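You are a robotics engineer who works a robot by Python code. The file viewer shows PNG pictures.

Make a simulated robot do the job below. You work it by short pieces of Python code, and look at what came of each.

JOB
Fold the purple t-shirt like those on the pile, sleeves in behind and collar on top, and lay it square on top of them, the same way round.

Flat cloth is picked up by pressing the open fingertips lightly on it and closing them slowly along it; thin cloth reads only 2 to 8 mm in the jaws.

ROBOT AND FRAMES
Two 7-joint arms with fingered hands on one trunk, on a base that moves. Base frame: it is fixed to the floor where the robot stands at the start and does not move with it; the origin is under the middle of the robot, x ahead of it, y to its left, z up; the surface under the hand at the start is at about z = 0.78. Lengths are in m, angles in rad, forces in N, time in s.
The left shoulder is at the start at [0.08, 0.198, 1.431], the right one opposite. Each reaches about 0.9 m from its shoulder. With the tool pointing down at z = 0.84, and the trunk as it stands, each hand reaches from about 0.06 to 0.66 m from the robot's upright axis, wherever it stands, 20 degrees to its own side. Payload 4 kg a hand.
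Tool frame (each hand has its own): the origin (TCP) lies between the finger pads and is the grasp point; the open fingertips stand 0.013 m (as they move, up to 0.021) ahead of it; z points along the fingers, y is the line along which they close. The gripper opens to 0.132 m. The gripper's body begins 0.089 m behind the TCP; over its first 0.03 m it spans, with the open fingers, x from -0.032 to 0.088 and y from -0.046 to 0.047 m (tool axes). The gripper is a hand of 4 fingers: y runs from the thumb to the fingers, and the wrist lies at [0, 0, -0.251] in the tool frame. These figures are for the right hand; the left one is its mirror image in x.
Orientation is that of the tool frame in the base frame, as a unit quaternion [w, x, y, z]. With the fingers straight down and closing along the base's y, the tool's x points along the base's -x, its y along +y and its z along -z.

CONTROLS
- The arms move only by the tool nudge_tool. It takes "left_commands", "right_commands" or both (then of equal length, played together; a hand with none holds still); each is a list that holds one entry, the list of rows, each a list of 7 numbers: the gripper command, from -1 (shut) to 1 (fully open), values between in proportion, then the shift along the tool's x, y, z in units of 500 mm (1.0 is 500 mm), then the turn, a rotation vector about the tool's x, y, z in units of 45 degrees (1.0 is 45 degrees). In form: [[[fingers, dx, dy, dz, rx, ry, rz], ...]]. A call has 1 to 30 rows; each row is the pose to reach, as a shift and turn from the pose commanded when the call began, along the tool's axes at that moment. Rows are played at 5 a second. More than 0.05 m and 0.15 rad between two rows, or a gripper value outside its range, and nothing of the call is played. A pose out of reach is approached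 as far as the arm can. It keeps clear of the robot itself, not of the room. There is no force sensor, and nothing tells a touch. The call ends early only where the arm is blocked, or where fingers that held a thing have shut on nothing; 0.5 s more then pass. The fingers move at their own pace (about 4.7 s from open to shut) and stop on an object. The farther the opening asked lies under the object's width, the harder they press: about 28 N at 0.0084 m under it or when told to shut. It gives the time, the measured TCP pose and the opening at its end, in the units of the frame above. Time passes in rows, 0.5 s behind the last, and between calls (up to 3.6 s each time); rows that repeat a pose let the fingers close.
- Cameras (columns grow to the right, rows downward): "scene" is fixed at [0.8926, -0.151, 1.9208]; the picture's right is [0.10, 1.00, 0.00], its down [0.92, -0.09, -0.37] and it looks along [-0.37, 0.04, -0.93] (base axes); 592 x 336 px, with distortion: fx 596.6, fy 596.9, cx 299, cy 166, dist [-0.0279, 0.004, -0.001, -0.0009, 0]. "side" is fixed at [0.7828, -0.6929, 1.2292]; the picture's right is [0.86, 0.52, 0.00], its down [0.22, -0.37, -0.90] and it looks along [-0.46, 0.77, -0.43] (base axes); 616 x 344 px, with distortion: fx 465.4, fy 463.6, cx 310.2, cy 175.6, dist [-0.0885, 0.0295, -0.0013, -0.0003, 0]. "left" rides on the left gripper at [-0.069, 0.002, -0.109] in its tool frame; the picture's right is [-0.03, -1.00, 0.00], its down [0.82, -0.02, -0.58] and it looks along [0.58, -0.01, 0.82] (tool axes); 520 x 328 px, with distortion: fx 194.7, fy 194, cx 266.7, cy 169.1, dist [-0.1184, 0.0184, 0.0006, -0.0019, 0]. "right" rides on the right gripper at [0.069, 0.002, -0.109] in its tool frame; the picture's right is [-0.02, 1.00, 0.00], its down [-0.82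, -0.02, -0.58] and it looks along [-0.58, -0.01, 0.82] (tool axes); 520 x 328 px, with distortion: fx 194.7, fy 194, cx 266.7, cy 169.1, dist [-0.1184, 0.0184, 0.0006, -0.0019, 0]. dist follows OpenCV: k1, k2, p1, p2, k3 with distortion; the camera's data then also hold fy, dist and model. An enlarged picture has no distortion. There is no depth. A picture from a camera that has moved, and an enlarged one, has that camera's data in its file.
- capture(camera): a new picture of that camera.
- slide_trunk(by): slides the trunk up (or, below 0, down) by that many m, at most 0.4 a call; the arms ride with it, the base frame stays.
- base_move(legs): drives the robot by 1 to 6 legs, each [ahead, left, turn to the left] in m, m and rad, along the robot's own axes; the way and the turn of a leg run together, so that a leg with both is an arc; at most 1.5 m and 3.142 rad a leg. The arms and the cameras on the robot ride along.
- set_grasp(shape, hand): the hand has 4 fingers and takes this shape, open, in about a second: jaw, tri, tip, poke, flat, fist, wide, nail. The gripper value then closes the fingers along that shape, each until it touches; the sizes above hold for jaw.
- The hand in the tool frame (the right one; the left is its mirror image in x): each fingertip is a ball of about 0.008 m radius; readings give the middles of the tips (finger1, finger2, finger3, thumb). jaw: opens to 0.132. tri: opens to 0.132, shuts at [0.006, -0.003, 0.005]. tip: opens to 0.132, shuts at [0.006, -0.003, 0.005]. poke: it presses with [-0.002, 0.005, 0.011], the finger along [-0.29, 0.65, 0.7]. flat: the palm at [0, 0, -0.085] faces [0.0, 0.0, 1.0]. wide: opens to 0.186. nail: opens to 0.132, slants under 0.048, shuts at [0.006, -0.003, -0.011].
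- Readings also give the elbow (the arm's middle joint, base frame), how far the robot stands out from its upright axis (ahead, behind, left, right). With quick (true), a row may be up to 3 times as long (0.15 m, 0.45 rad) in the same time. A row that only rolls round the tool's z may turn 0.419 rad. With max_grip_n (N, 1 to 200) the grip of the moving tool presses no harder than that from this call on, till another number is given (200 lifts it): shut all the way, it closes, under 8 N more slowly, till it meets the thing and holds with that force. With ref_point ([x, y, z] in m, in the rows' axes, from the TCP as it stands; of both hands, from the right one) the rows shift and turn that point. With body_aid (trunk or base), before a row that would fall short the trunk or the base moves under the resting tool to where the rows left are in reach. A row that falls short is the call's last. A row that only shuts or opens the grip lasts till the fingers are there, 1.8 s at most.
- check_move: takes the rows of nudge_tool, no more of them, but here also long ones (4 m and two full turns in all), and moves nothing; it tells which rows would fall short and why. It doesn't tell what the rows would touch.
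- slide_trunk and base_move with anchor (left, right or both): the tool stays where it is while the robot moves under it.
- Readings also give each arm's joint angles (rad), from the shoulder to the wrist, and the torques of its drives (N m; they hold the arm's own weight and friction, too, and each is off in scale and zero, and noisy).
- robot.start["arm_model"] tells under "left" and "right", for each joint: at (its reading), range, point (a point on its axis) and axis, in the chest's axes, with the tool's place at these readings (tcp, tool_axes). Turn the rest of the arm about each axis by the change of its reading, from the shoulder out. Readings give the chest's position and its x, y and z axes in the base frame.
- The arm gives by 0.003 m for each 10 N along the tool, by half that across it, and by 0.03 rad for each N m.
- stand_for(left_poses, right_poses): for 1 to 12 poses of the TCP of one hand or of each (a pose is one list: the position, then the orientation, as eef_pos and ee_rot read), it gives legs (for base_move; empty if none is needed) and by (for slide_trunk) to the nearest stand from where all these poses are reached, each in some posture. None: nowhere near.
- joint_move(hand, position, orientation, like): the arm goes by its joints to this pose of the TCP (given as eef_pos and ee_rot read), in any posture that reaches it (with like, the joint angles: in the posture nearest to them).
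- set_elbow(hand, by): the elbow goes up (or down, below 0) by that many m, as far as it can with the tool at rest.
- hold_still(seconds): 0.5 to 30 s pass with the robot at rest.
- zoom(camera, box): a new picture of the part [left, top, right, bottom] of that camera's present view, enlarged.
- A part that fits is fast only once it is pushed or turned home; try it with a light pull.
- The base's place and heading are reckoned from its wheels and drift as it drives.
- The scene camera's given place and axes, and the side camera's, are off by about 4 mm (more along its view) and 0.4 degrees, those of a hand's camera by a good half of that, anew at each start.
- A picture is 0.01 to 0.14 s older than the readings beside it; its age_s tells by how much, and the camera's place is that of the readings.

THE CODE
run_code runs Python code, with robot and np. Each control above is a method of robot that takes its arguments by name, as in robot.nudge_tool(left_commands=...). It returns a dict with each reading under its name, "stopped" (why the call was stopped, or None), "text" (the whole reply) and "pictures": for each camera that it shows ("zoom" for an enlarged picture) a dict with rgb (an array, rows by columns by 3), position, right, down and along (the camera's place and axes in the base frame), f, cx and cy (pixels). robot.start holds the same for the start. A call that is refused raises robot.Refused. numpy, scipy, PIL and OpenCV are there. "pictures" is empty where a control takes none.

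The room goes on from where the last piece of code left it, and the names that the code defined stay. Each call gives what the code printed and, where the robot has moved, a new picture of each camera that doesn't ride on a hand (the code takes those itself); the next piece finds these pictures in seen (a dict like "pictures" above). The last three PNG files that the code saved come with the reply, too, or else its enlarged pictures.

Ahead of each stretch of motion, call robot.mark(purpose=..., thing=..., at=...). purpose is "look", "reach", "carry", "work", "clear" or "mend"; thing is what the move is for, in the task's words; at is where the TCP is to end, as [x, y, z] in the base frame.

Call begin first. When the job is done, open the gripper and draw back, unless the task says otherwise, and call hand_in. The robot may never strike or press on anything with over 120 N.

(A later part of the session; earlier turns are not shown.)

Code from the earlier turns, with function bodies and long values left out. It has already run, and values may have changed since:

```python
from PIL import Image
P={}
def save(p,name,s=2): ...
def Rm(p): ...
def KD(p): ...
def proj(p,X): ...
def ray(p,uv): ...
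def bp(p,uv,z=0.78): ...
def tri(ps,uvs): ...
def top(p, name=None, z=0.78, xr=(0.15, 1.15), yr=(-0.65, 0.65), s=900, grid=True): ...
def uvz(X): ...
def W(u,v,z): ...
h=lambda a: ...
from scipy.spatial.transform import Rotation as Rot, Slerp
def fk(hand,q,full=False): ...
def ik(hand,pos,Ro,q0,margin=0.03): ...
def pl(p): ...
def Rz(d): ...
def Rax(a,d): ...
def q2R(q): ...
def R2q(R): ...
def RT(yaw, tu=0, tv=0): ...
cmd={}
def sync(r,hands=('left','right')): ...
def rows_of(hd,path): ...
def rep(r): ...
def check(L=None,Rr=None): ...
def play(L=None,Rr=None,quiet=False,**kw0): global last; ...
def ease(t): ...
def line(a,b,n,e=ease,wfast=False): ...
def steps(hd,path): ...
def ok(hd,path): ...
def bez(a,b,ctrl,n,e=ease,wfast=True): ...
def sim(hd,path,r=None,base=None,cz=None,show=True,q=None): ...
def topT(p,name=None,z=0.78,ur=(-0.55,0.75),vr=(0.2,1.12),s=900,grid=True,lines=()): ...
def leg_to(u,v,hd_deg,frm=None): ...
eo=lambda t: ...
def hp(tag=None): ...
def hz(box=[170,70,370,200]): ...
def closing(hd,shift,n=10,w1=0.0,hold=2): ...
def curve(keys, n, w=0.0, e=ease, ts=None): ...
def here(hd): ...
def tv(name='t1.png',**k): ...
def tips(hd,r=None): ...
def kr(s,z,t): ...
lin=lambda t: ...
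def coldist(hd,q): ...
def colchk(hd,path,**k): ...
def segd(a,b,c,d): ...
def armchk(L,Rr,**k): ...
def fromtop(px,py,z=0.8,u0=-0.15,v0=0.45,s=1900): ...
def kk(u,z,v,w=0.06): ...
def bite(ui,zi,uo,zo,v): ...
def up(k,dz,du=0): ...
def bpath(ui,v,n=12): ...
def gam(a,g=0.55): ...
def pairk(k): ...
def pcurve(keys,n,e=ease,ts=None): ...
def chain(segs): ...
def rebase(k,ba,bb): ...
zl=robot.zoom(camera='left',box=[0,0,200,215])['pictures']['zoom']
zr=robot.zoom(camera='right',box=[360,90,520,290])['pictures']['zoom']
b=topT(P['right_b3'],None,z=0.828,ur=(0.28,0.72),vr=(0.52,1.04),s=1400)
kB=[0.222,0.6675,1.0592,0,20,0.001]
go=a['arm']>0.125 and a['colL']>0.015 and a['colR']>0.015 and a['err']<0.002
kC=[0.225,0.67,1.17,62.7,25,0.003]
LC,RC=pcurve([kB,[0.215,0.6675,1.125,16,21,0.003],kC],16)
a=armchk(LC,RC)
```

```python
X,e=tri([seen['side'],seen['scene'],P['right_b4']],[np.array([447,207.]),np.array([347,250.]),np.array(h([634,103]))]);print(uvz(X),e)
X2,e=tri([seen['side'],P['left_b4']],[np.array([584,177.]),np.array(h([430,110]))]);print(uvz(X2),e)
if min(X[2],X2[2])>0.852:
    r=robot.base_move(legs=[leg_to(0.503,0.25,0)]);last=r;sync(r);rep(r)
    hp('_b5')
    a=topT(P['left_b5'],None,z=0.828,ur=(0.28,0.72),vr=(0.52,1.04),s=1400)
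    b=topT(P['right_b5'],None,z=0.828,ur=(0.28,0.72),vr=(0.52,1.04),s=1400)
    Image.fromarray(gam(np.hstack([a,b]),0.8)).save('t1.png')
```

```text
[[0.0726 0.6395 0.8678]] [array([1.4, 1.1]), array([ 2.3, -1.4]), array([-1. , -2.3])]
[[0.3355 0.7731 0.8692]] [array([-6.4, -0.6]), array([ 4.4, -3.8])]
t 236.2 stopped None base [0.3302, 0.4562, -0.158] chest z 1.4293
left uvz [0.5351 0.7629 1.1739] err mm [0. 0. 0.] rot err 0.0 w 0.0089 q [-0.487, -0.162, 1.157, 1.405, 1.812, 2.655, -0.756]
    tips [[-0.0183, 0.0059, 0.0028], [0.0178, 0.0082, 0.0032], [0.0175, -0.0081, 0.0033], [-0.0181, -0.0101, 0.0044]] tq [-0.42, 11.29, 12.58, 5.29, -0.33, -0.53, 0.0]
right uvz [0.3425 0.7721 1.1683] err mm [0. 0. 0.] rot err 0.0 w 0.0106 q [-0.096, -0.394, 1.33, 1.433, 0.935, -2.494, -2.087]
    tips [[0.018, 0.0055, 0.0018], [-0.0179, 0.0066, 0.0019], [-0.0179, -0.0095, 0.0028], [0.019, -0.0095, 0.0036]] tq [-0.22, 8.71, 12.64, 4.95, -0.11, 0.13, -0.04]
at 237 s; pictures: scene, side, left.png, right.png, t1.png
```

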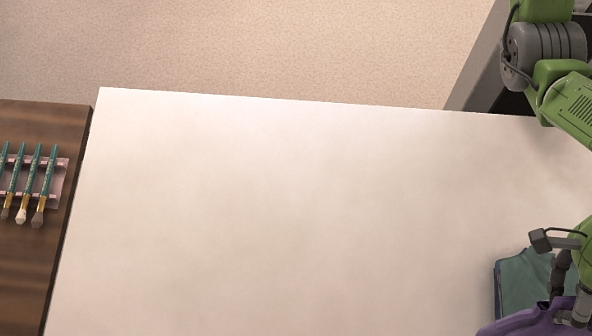

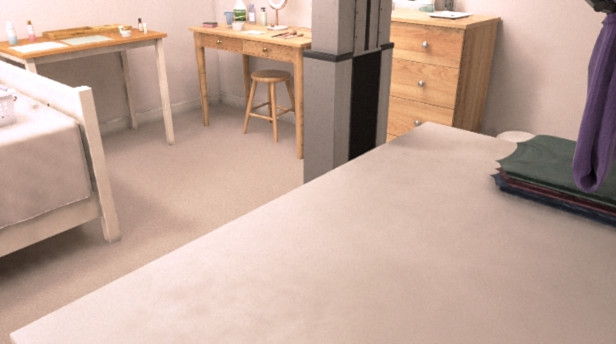

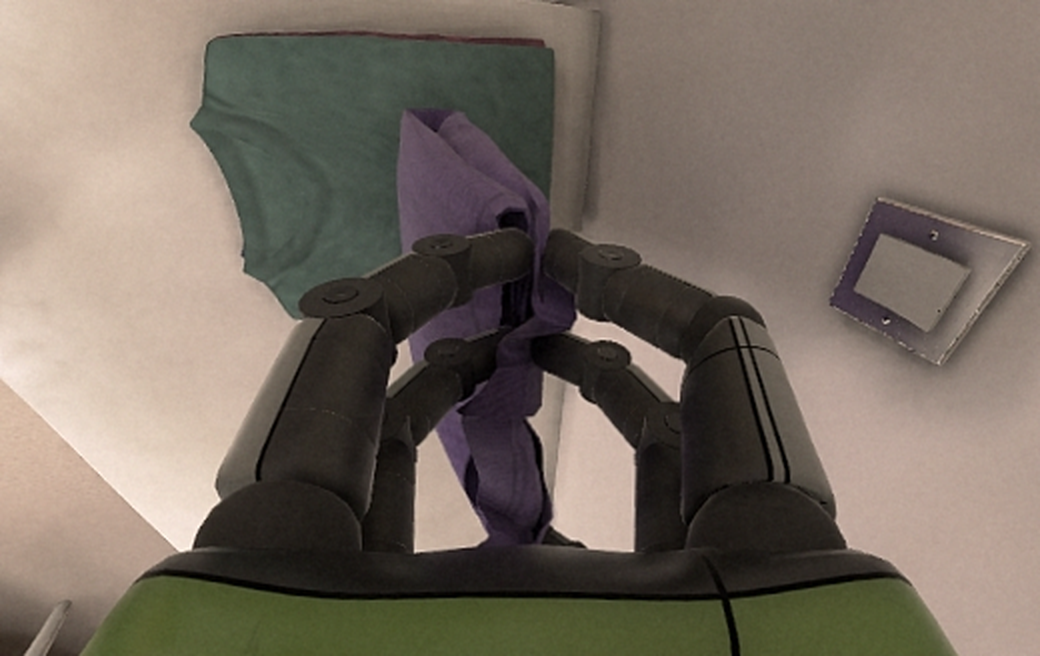

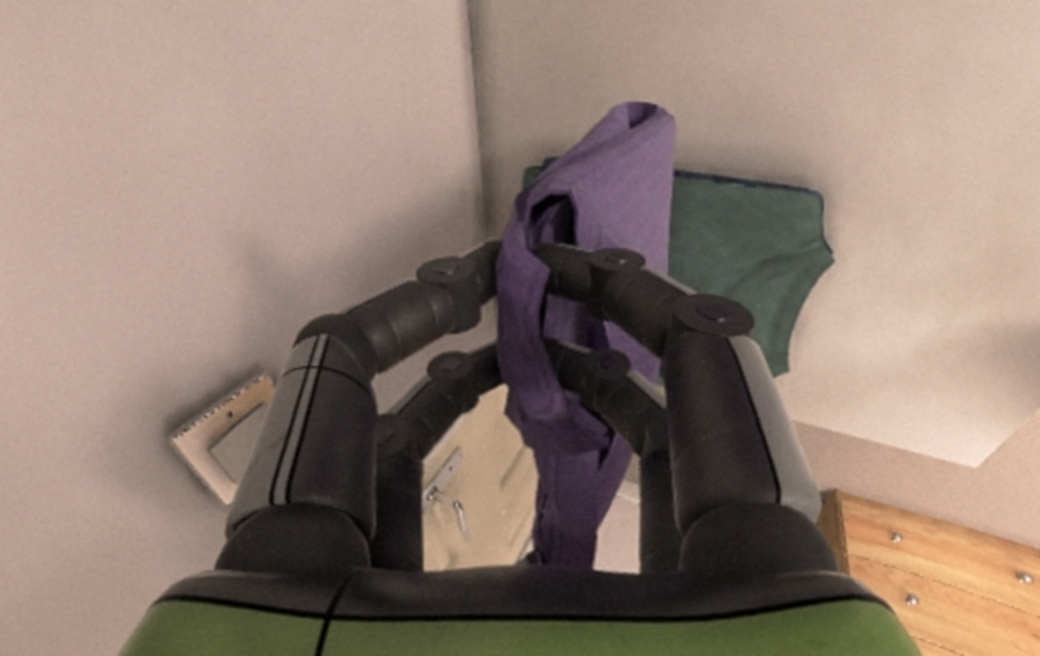

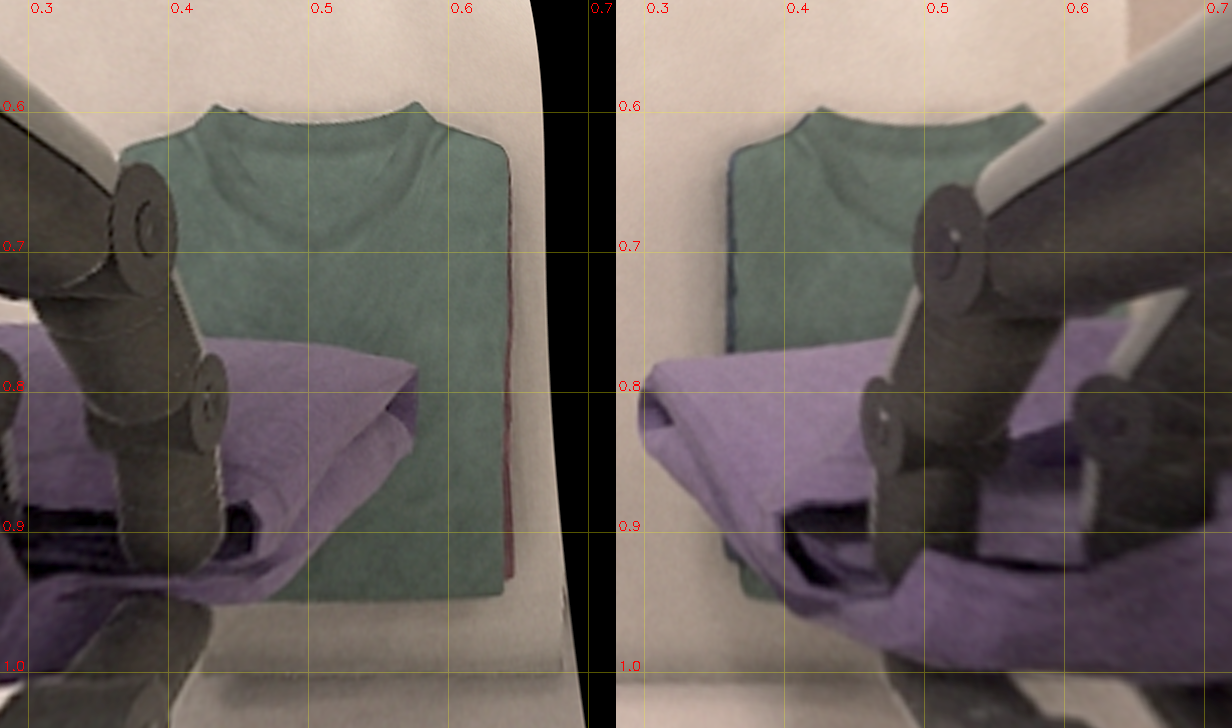

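```python
pl,pr=P['left_b5'],P['right_b5']
for nm,a,b in [('collar R',[244,272],[834,260]),('collar L',[191,124],[789,372]),('switch low R',[829,305],[273,375])]:
    X,e=tri([pl,pr],[np.array(h(a)),np.array(h(b))]);print(nm,uvz(X),e)
X,e=tri([pl,pr],[np.array(h([938,366])),np.array(h([170,438]))]);print('switch up R',uvz(X),e)
for z in (0.825,0.835):
    print(z,'far L',uvz(bp(pl,[h([553,47])],z)),'far R',uvz(bp(pr,[h([524,168])],z)),'sh L',uvz(bp(pl,[h([208,42])],z)),'sh R',uvz(bp(pr,[h([822,194])],z)))
for z in (0.868,0.878):
    print(z,'fold L',uvz(bp(pl,[h([405,111]),h([430,109]),h([466,114])],z)).tolist(),'fold R',uvz(bp(pr,[h([674,116]),h([640,102]),h([613,106])],z)).tolist())
zs=robot.zoom(camera='side',box=[476,110,616,230])['pictures']['zoom'];save(zs,'zs.png',2)
hz([170,40,370,200])
```

```text
collar R [[0.4286 0.5926 0.8172]] [array([ 0.2, -0.1]), array([0.2, 0.1])]
collar L [[0.5769 0.5914 0.8219]] [array([-0.3,  0.1]), array([-0.3, -0.1])]
switch low R [[0.4755 1.027  1.1506]] [array([-0.7, -0.3]), array([-0.6,  0.3])]
switch up R [[0.4728 1.0334 1.2332]] [array([0.6, 0.3]), array([ 0.5, -0.3])]
0.825 far L [[0.6407 0.9459 0.825 ]] far R [[0.3724 0.9479 0.825 ]] sh L [[0.6392 0.6248 0.825 ]] sh R [[0.3631 0.6278 0.825 ]]
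0.835 far L [[0.6399 0.9407 0.835 ]] far R [[0.3702 0.9428 0.835 ]] sh L [[0.6384 0.6268 0.835 ]] sh R [[0.361 0.63  0.835]]
0.868 fold L [[0.5784, 0.7762, 0.868], [0.5796, 0.7992, 0.868], [0.5746, 0.8335, 0.868]] fold R [[0.3038, 0.7745, 0.868], [0.2937, 0.8064, 0.868], [0.2982, 0.8313, 0.868]]
0.878 fold L [[0.5791, 0.7747, 0.878], [0.5802, 0.7971, 0.878], [0.5753, 0.8306, 0.878]] fold R [[0.303, 0.7733, 0.878], [0.2932, 0.8043, 0.878], [0.2976, 0.8287, 0.878]]
at 237 s; pictures: zs.png, hz.png
```

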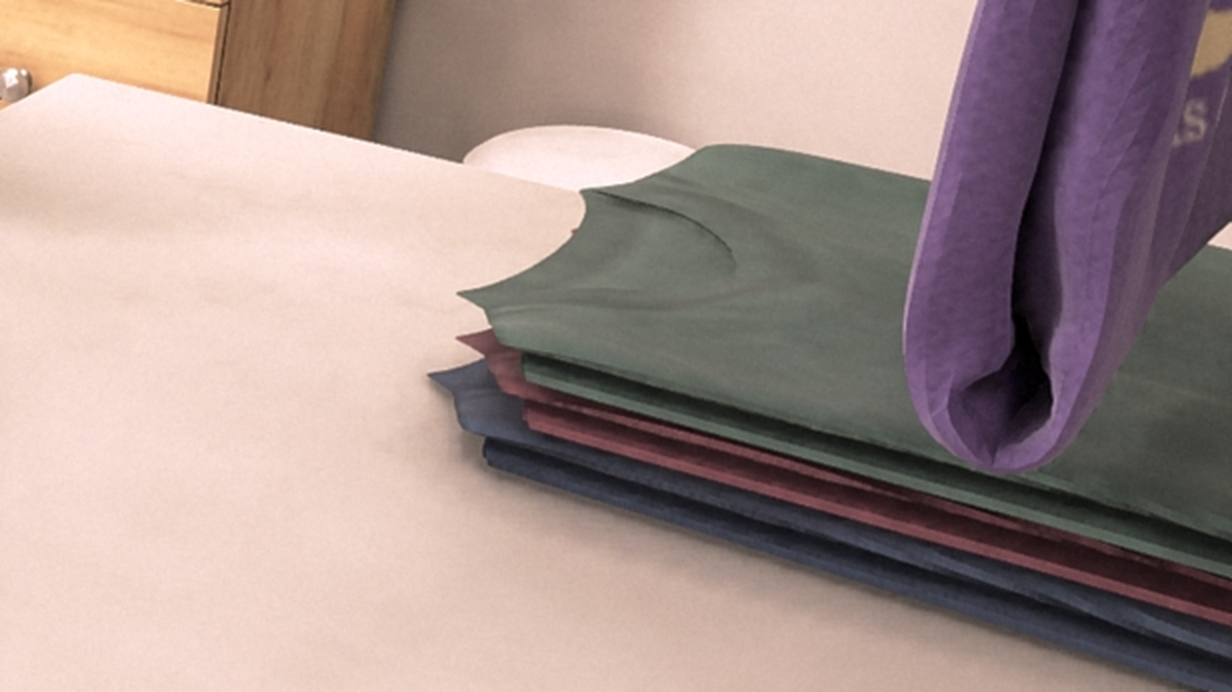

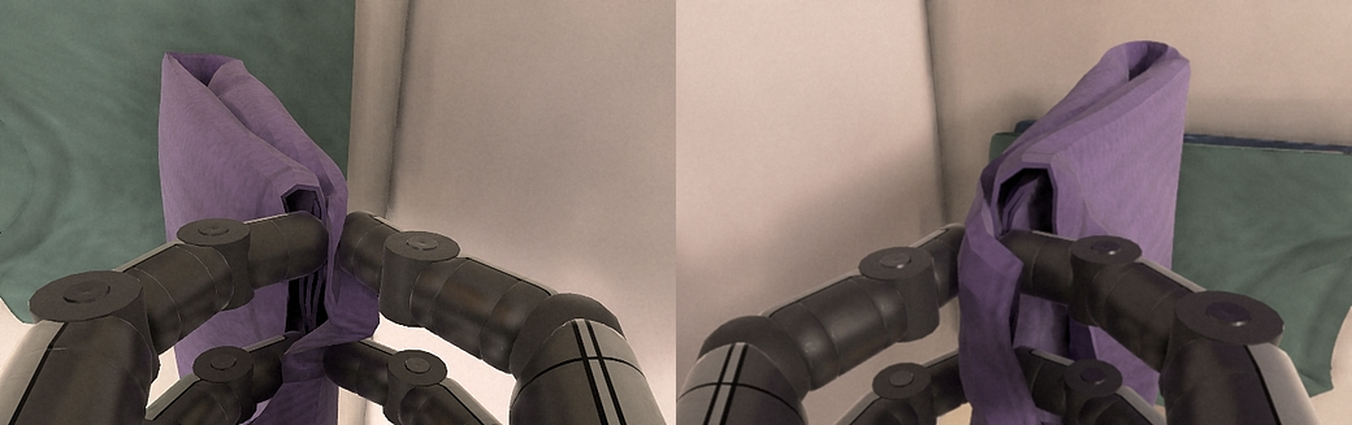

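```python
kD=[0.4388,0.7675,1.1711,90.9,25,0.003]
print([np.round(pairk(kD)[i][0]-cmd[hd][0],4) for i,hd in enumerate(('left','right'))],[np.degrees(Rot.from_matrix(pairk(kD)[i][1]@cmd[hd][1].T).magnitude()) for i,hd in enumerate(('left','right'))])
kE=[0.508,0.914,1.138,90.4,27,0.003]
LE,RE=pcurve([kD,[0.48,0.85,1.165,90.6,26,0.003],kE],14)
a=armchk(LE,RE);o=(ok('left',LE),ok('right',RE));print(a,o,steps('left',LE))
if a['arm']>0.125 and min(a['colL'],a['colR'])>0.015 and all(x.startswith('every') for x in o):
    r=play(LE,RE)
    hp('_b6')
    a=topT(P['left_b6'],None,z=0.828,ur=(0.28,0.72),vr=(0.52,1.04),s=1400)
    b=topT(P['right_b6'],None,z=0.828,ur=(0.28,0.72),vr=(0.52,1.04),s=1400)
    Image.fromarray(gam(np.hstack([a,b]),0.8)).save('t1.png')
```

```text
[array([0.0001, 0.0001, 0.0002]), array([-0.0001, -0.0001, -0.0002])] [np.float64(0.10898626999074212), np.float64(0.5469237042256939)]
{'arm': 0.193, 'colL': 0.053, 'colR': 0.028, 'err': 0.0, 'qL': array([-0.22,  0.31,  0.7 ,  1.21,  2.28,  2.18, -0.59]), 'qR': array([-0.21,  0.23,  0.88,  1.03,  0.6 , -2.07, -2.26])} ('every row is in reach', 'every row is in reach') (np.float64(0.0152), 0.003)
t 240.5 stopped None base [0.3302, 0.4562, -0.158] chest z 1.4293
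left uvz [0.6049 0.9103 1.141 ] err mm [0.  0.4 0. ] rot err 0.1 w 0.0089 q [-0.218, 0.298, 0.7, 1.23, 2.267, 2.201, -0.607]
    tips [[-0.0183, 0.0059, 0.0028], [0.0178, 0.0082, 0.0032], [0.0175, -0.0081, 0.0033], [-0.0181, -0.0101, 0.0044]] tq [-0.27, 16.22, 13.43, 5.81, -0.22, -0.57, -0.03]
right uvz [0.4122 0.9175 1.1347] err mm [-0.1  0.7 -0.3] rot err 0.2 w 0.0106 q [-0.208, 0.215, 0.904, 1.03, 0.613, -2.077, -2.258]
    tips [[0.018, 0.0055, 0.0018], [-0.0179, 0.0066, 0.0019], [-0.0184, -0.0097, 0.0027], [0.019, -0.0095, 0.0036]] tq [-0.36, 15.5, 13.86, 5.71, -0.25, 0.21, -0.02]
at 241 s; pictures: scene, side, left.png, right.png, t1.png
```

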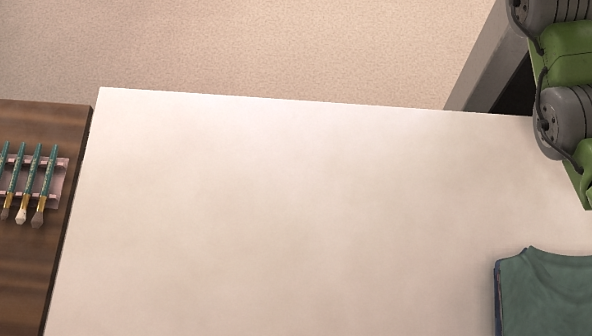

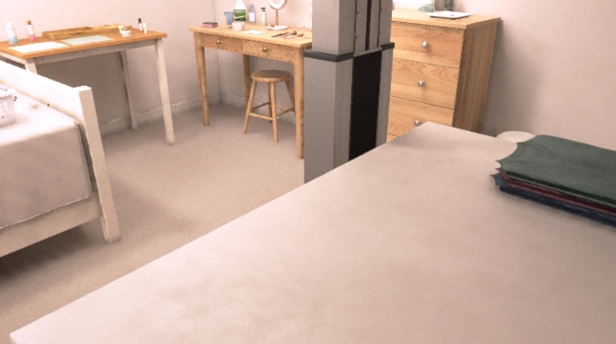

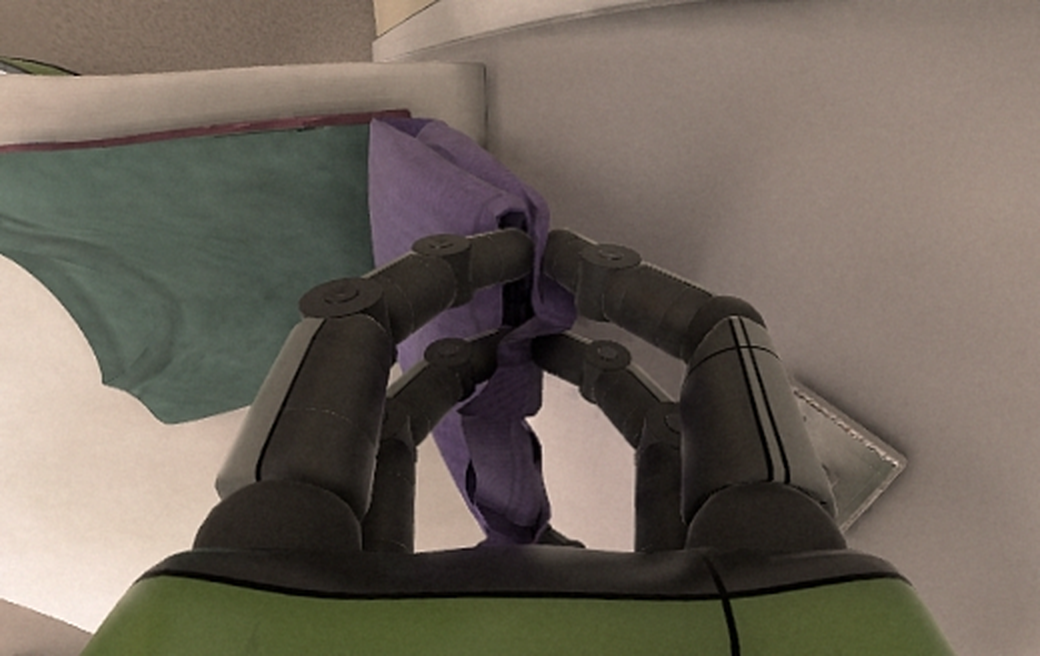

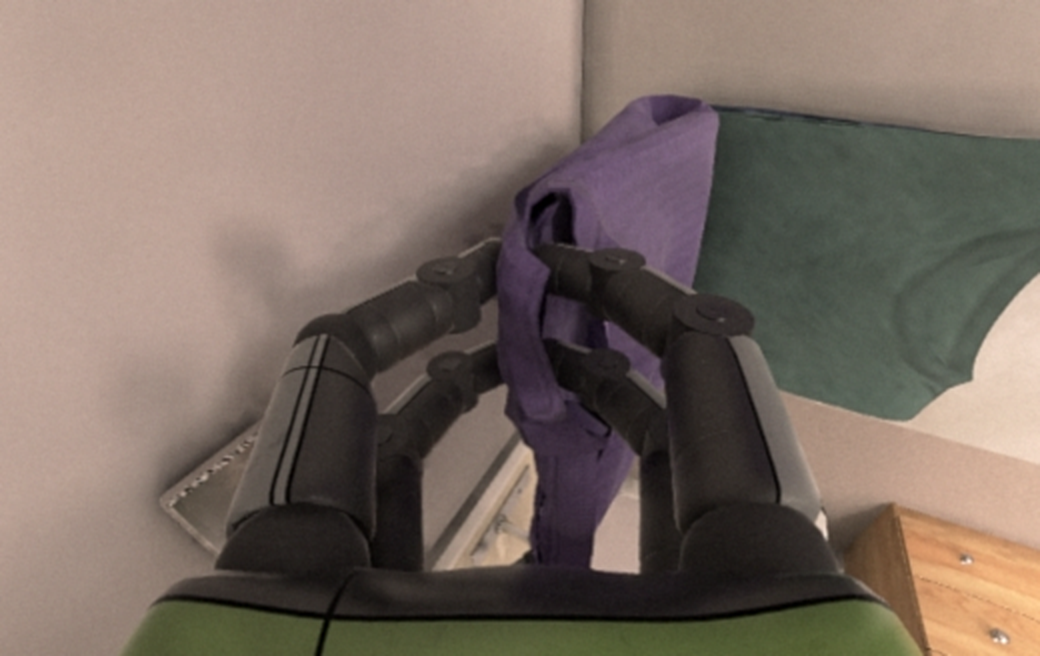

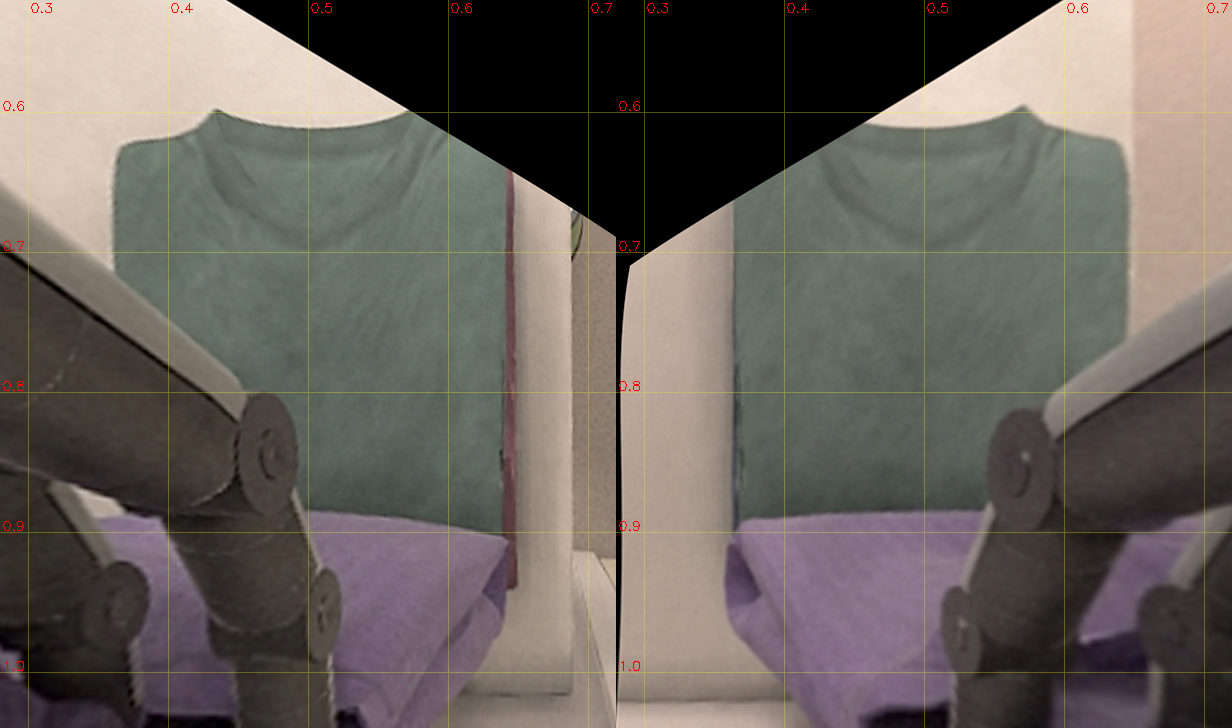

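```python
hp('_b7')
a=topT(P['left_b7'],None,z=0.832,ur=(0.32,0.68),vr=(0.8,1.06),s=1800)
b=topT(P['right_b7'],None,z=0.832,ur=(0.32,0.68),vr=(0.8,1.06),s=1800)
Image.fromarray(gam(np.hstack([a,b]),0.8)).save('t1.png')
ims=[robot.zoom(camera='left',box=[160,35,260,100])['pictures']['zoom']['rgb'],robot.zoom(camera='right',box=[285,25,385,90])['pictures']['zoom']['rgb']]
im=Image.fromarray(gam(np.hstack(ims),0.7));im.resize((int(im.width*1.3),int(im.height*1.3)),Image.LANCZOS).save('hz.png')
```

```text
at 244 s; pictures: right.png, t1.png, hz.png
```

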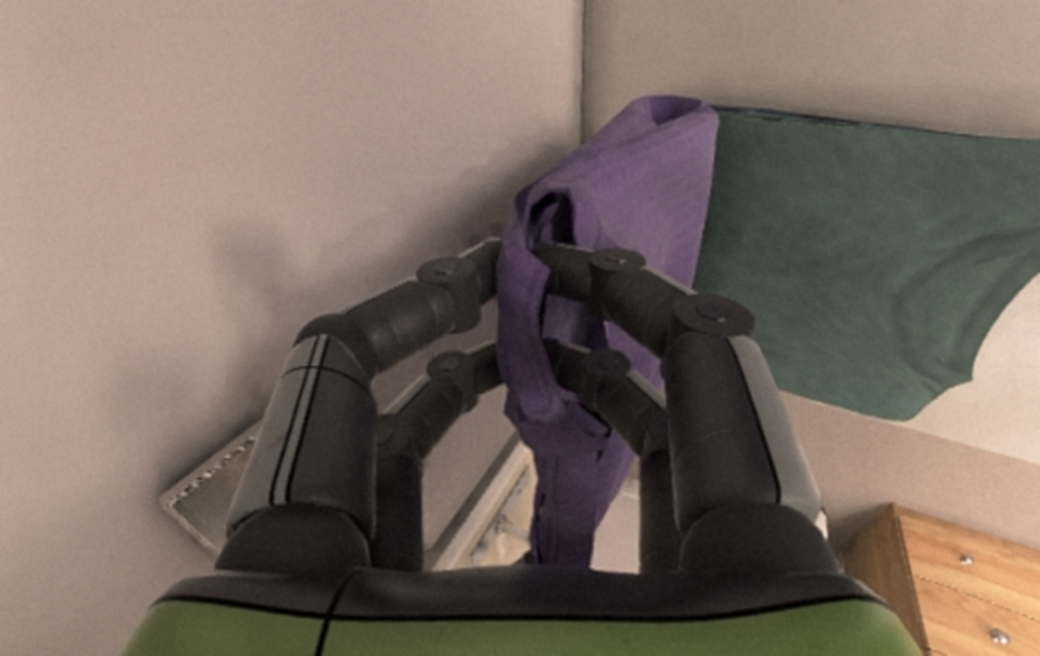

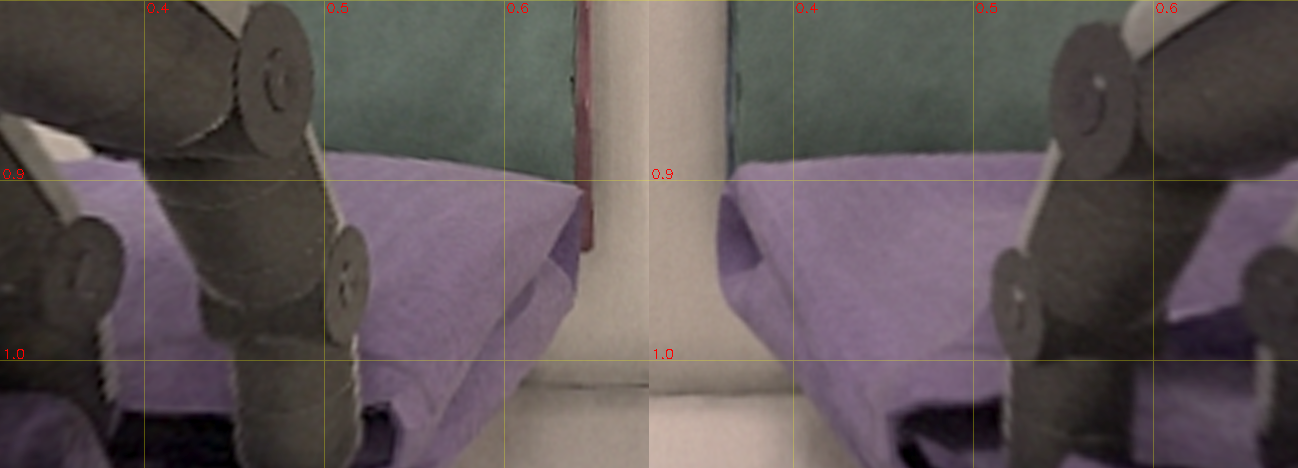

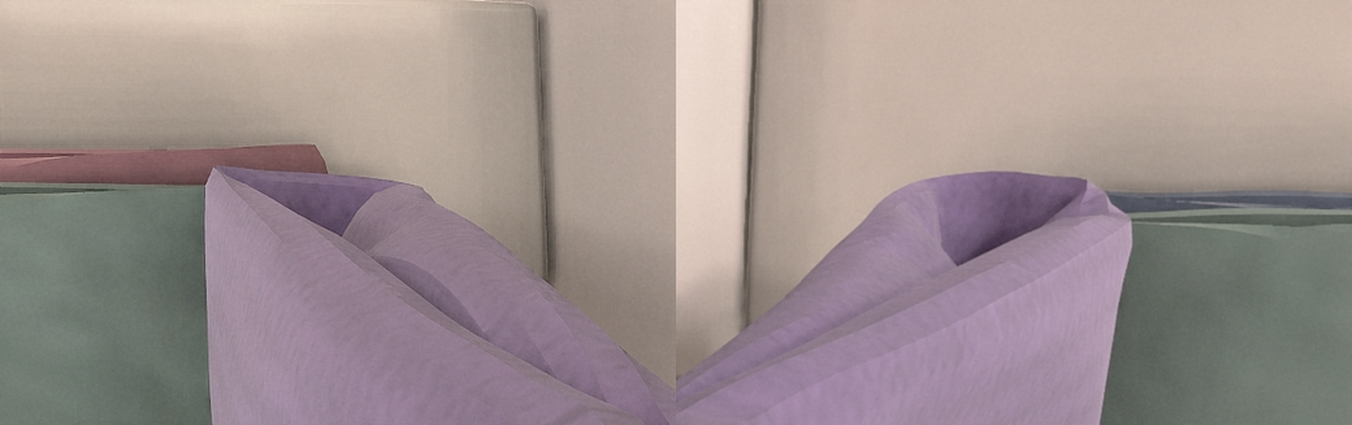

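```python
kE2=[0.508,0.912,1.160,90.4,27,0.003]
L_,R_=pcurve([kE,kE2],5)
r=play(L_,R_,quiet=True)
hp('_b8')
a=topT(P['left_b8'],None,z=0.856,ur=(0.32,0.68),vr=(0.8,1.06),s=1800)
b=topT(P['right_b8'],None,z=0.856,ur=(0.32,0.68),vr=(0.8,1.06),s=1800)
Image.fromarray(gam(np.hstack([a,b]),0.8)).save('t1.png')
```

```text
at 247 s; pictures: scene, side, left.png, right.png, t1.png
```

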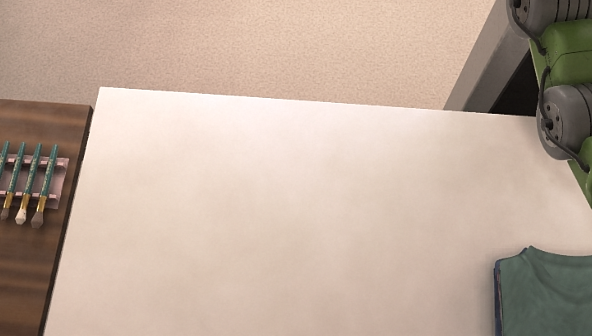

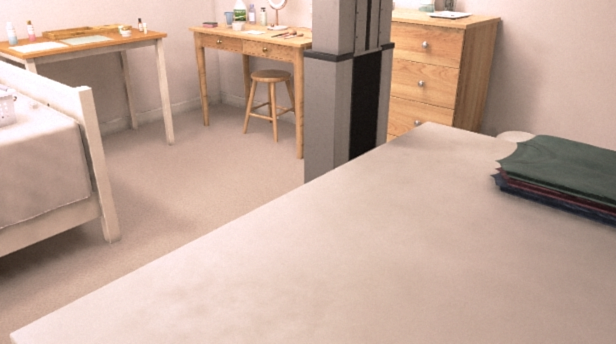

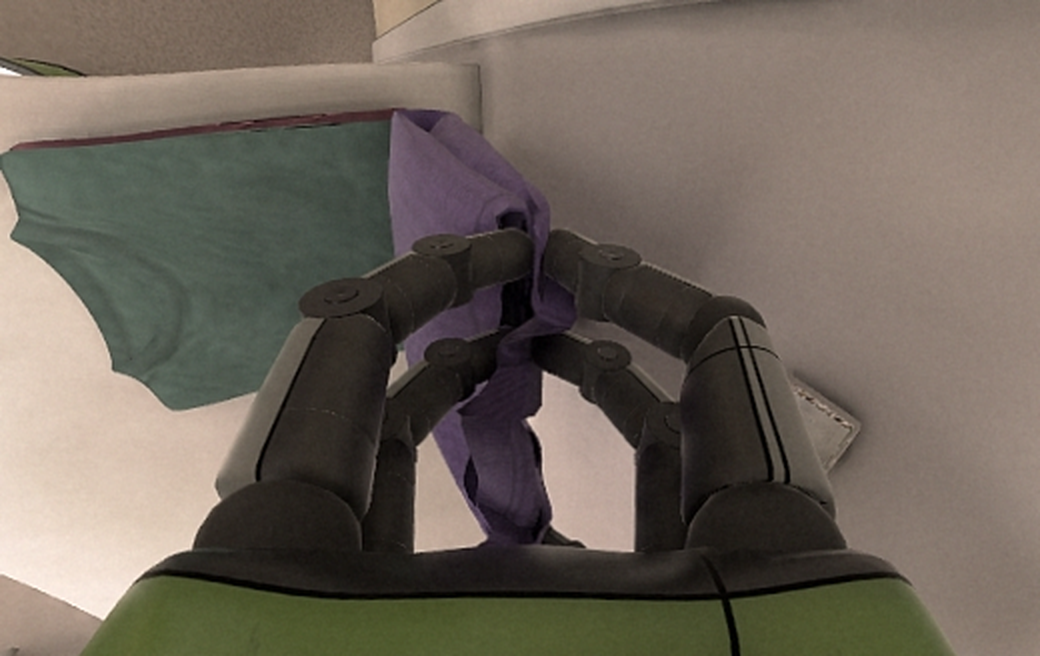

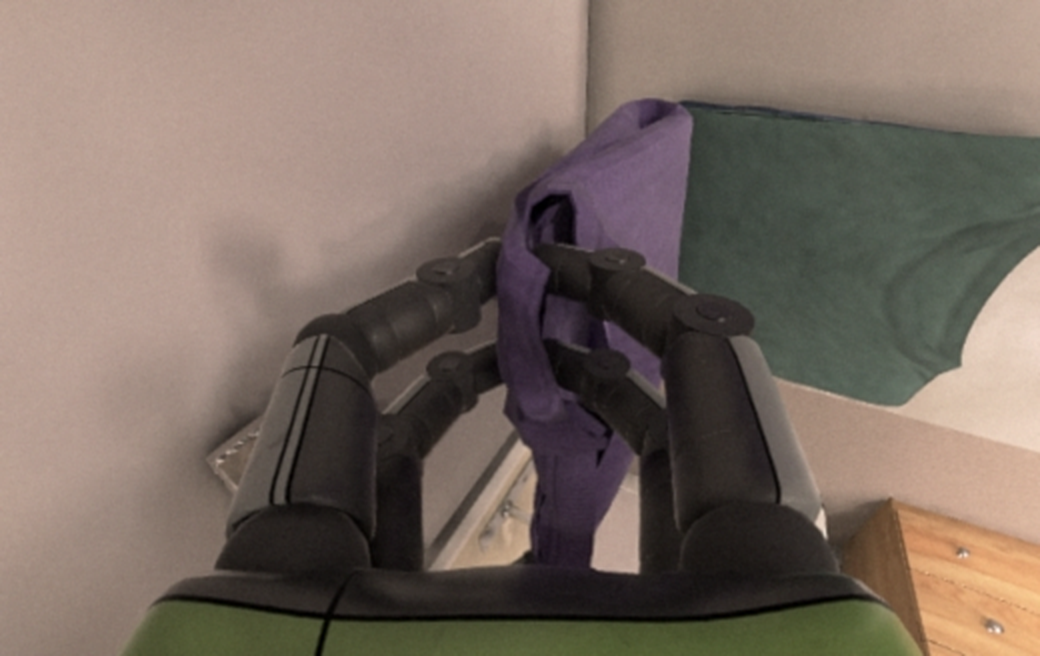

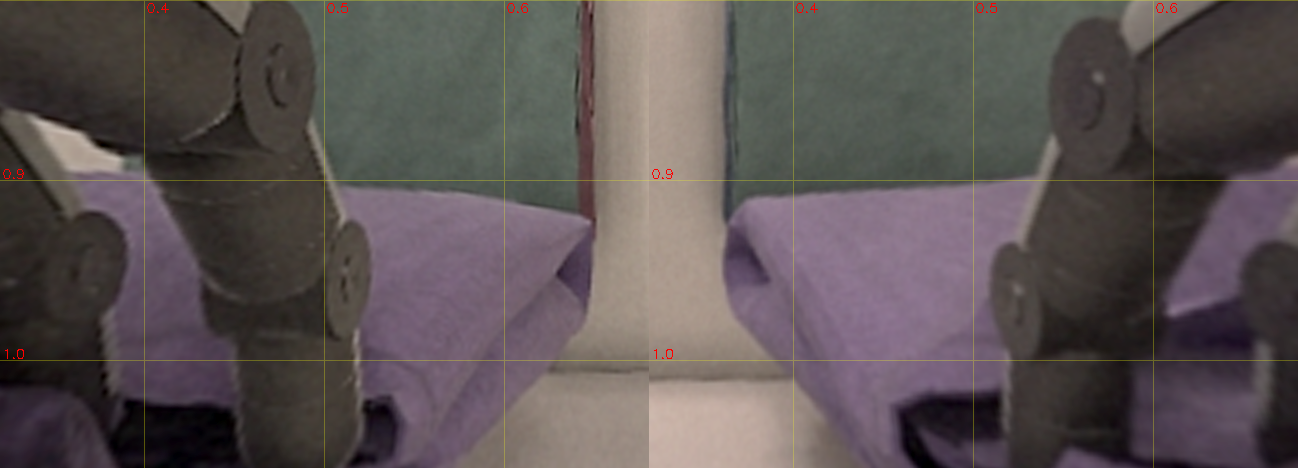

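```python
kF=[0.5045,0.707,0.94,90.7,30,0.001]
keys=[kE2,[0.508,0.907,1.138,90.4,27,0.003],[0.5075,0.877,1.106,90.4,28,0.003],[0.5065,0.817,1.052,90.5,29,0.002],[0.5055,0.757,0.994,90.6,30,0.002],kF]
d=np.r_[0,np.cumsum([np.hypot(a[1]-b[1],a[2]-b[2]) for a,b in zip(keys,keys[1:])])]
LF,RF=pcurve(keys,24,ts=d/d[-1])
a=armchk(LF,RF);o=(ok('left',LF),ok('right',RF));print(a,o,steps('left',LF))
if a['arm']>0.125 and min(a['colL'],a['colR'])>0.015 and all(x.startswith('every') for x in o):
    r=play(LF,RF)
    hp('_b9')
    a=topT(P['left_b9'],None,z=0.84,ur=(0.28,0.72),vr=(0.52,1.04),s=1400)
    b=topT(P['right_b9'],None,z=0.84,ur=(0.28,0.72),vr=(0.52,1.04),s=1400)
    Image.fromarray(gam(np.hstack([a,b]),0.8)).save('t1.png')
```

```text
{'arm': 0.193, 'colL': 0.044, 'colR': 0.04, 'err': 0.0, 'qL': array([-0.41, -0.44,  0.44,  1.85,  2.45,  1.63, -0.09]), 'qR': array([-0.37, -0.59,  0.71,  1.66,  0.26, -1.54, -2.32])} ('every row is in reach', 'every row is in reach') (np.float64(0.0159), 0.006)
t 252.6 stopped None base [0.3302, 0.4562, -0.158] chest z 1.4293
left uvz [0.6009 0.7034 0.9406] err mm [ 0.6 -0.1 -0.4] rot err 0.3 w 0.0089 q [-0.398, -0.442, 0.447, 1.845, 2.459, 1.628, -0.098]
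    tips [[-0.0183, 0.0059, 0.0028], [0.0178, 0.0082, 0.0032], [0.0175, -0.0081, 0.0033], [-0.0181, -0.0101, 0.0044]] tq [-0.54, 4.88, 8.89, 6.64, -0.32, -0.55, -0.09]
right uvz [0.4086 0.7114 0.9389] err mm [ 0.3  0.5 -0.1] rot err 0.2 w 0.0102 q [-0.367, -0.595, 0.735, 1.641, 0.264, -1.534, -2.316]
    tips [[0.018, 0.0055, 0.0018], [-0.0179, 0.0066, 0.0019], [-0.0184, -0.0097, 0.0027], [0.019, -0.0095, 0.0036]] tq [-0.4, 4.07, 10.13, 6.51, -0.28, 0.18, 0.01]
at 253 s; pictures: scene, side, left.png, right.png, t1.png
```

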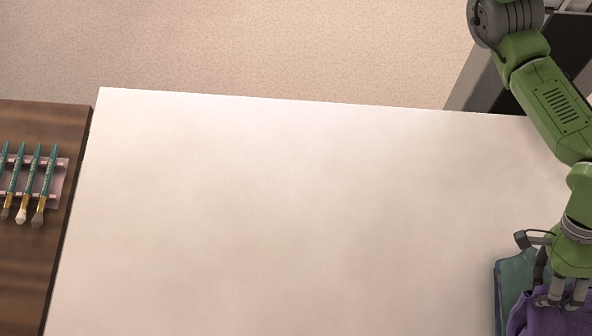

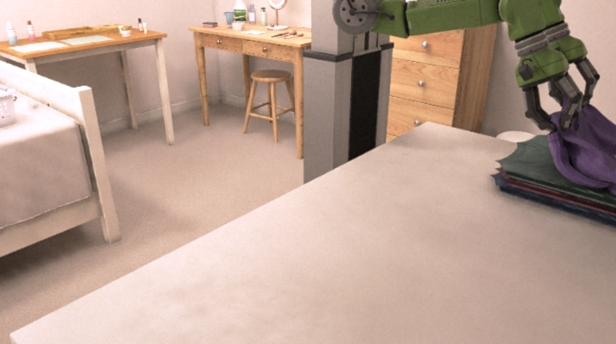

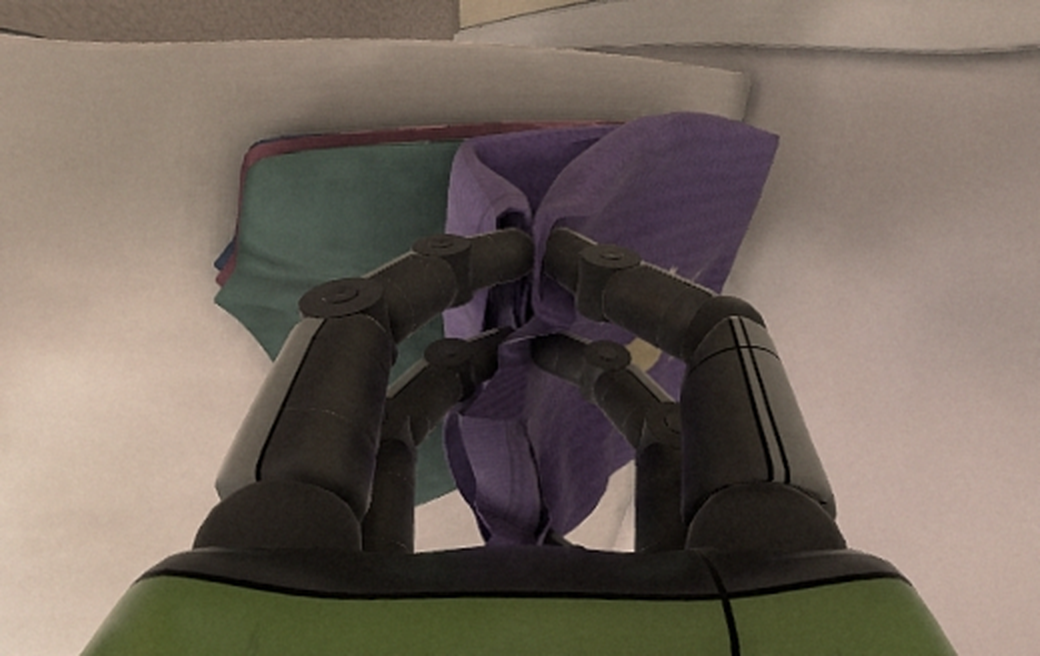

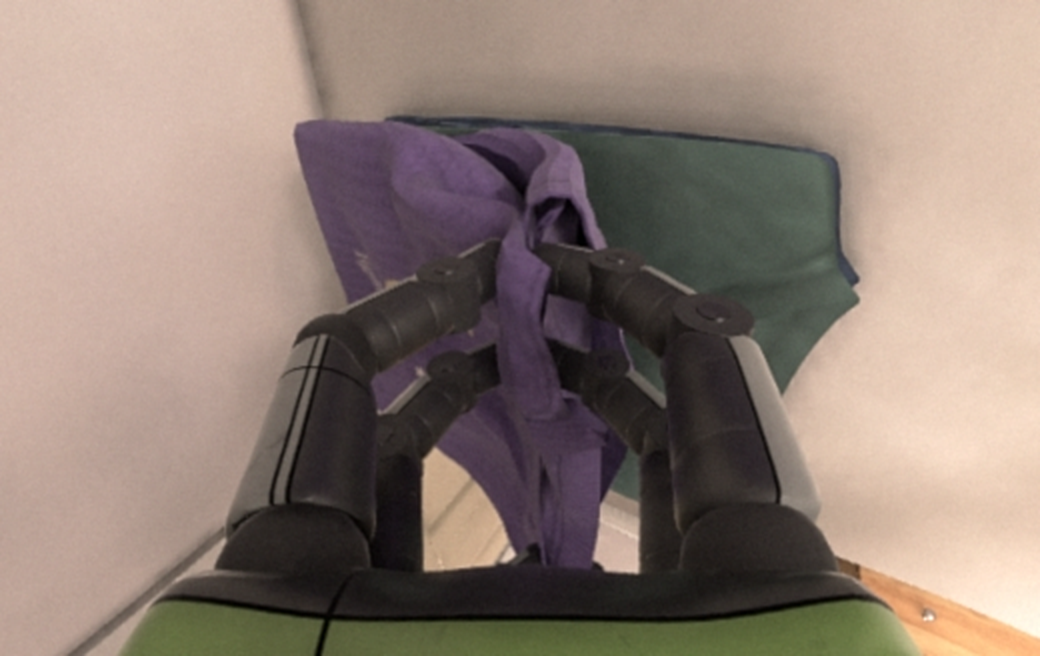

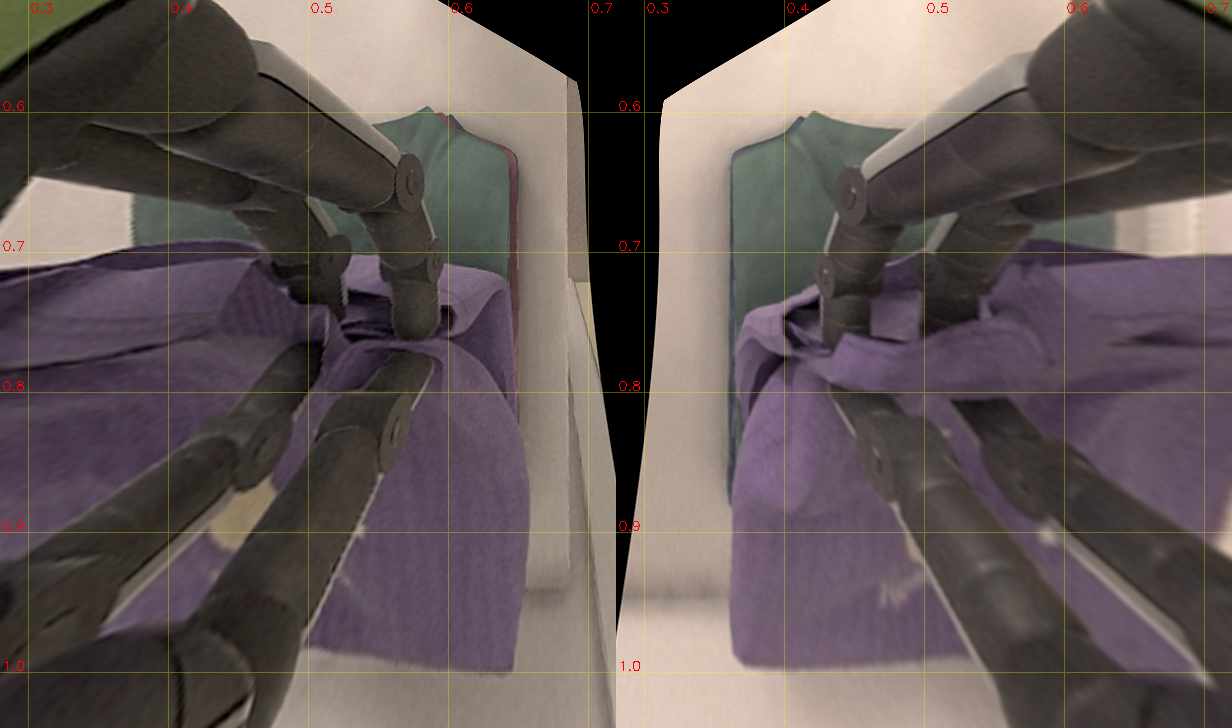

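```python
zl=robot.zoom(camera='left',box=[280,45,410,200])['pictures']['zoom'];P['zl9']=zl
zr=robot.zoom(camera='right',box=[130,45,260,200])['pictures']['zoom'];P['zr9']=zr
save(zl,'zl.png',2);save(zr,'zr.png',2)
zs=robot.zoom(camera='side',box=[486,90,616,230])['pictures']['zoom'];P['zs9']=zs;save(zs,'zs.png',2)
print(uvz(zl['position']),uvz(zr['position']))
```

```text
[[0.6697 0.6473 1.0346]] [[0.3391 0.6556 1.0337]]
at 258 s; pictures: zl.png, zr.png, zs.png
```

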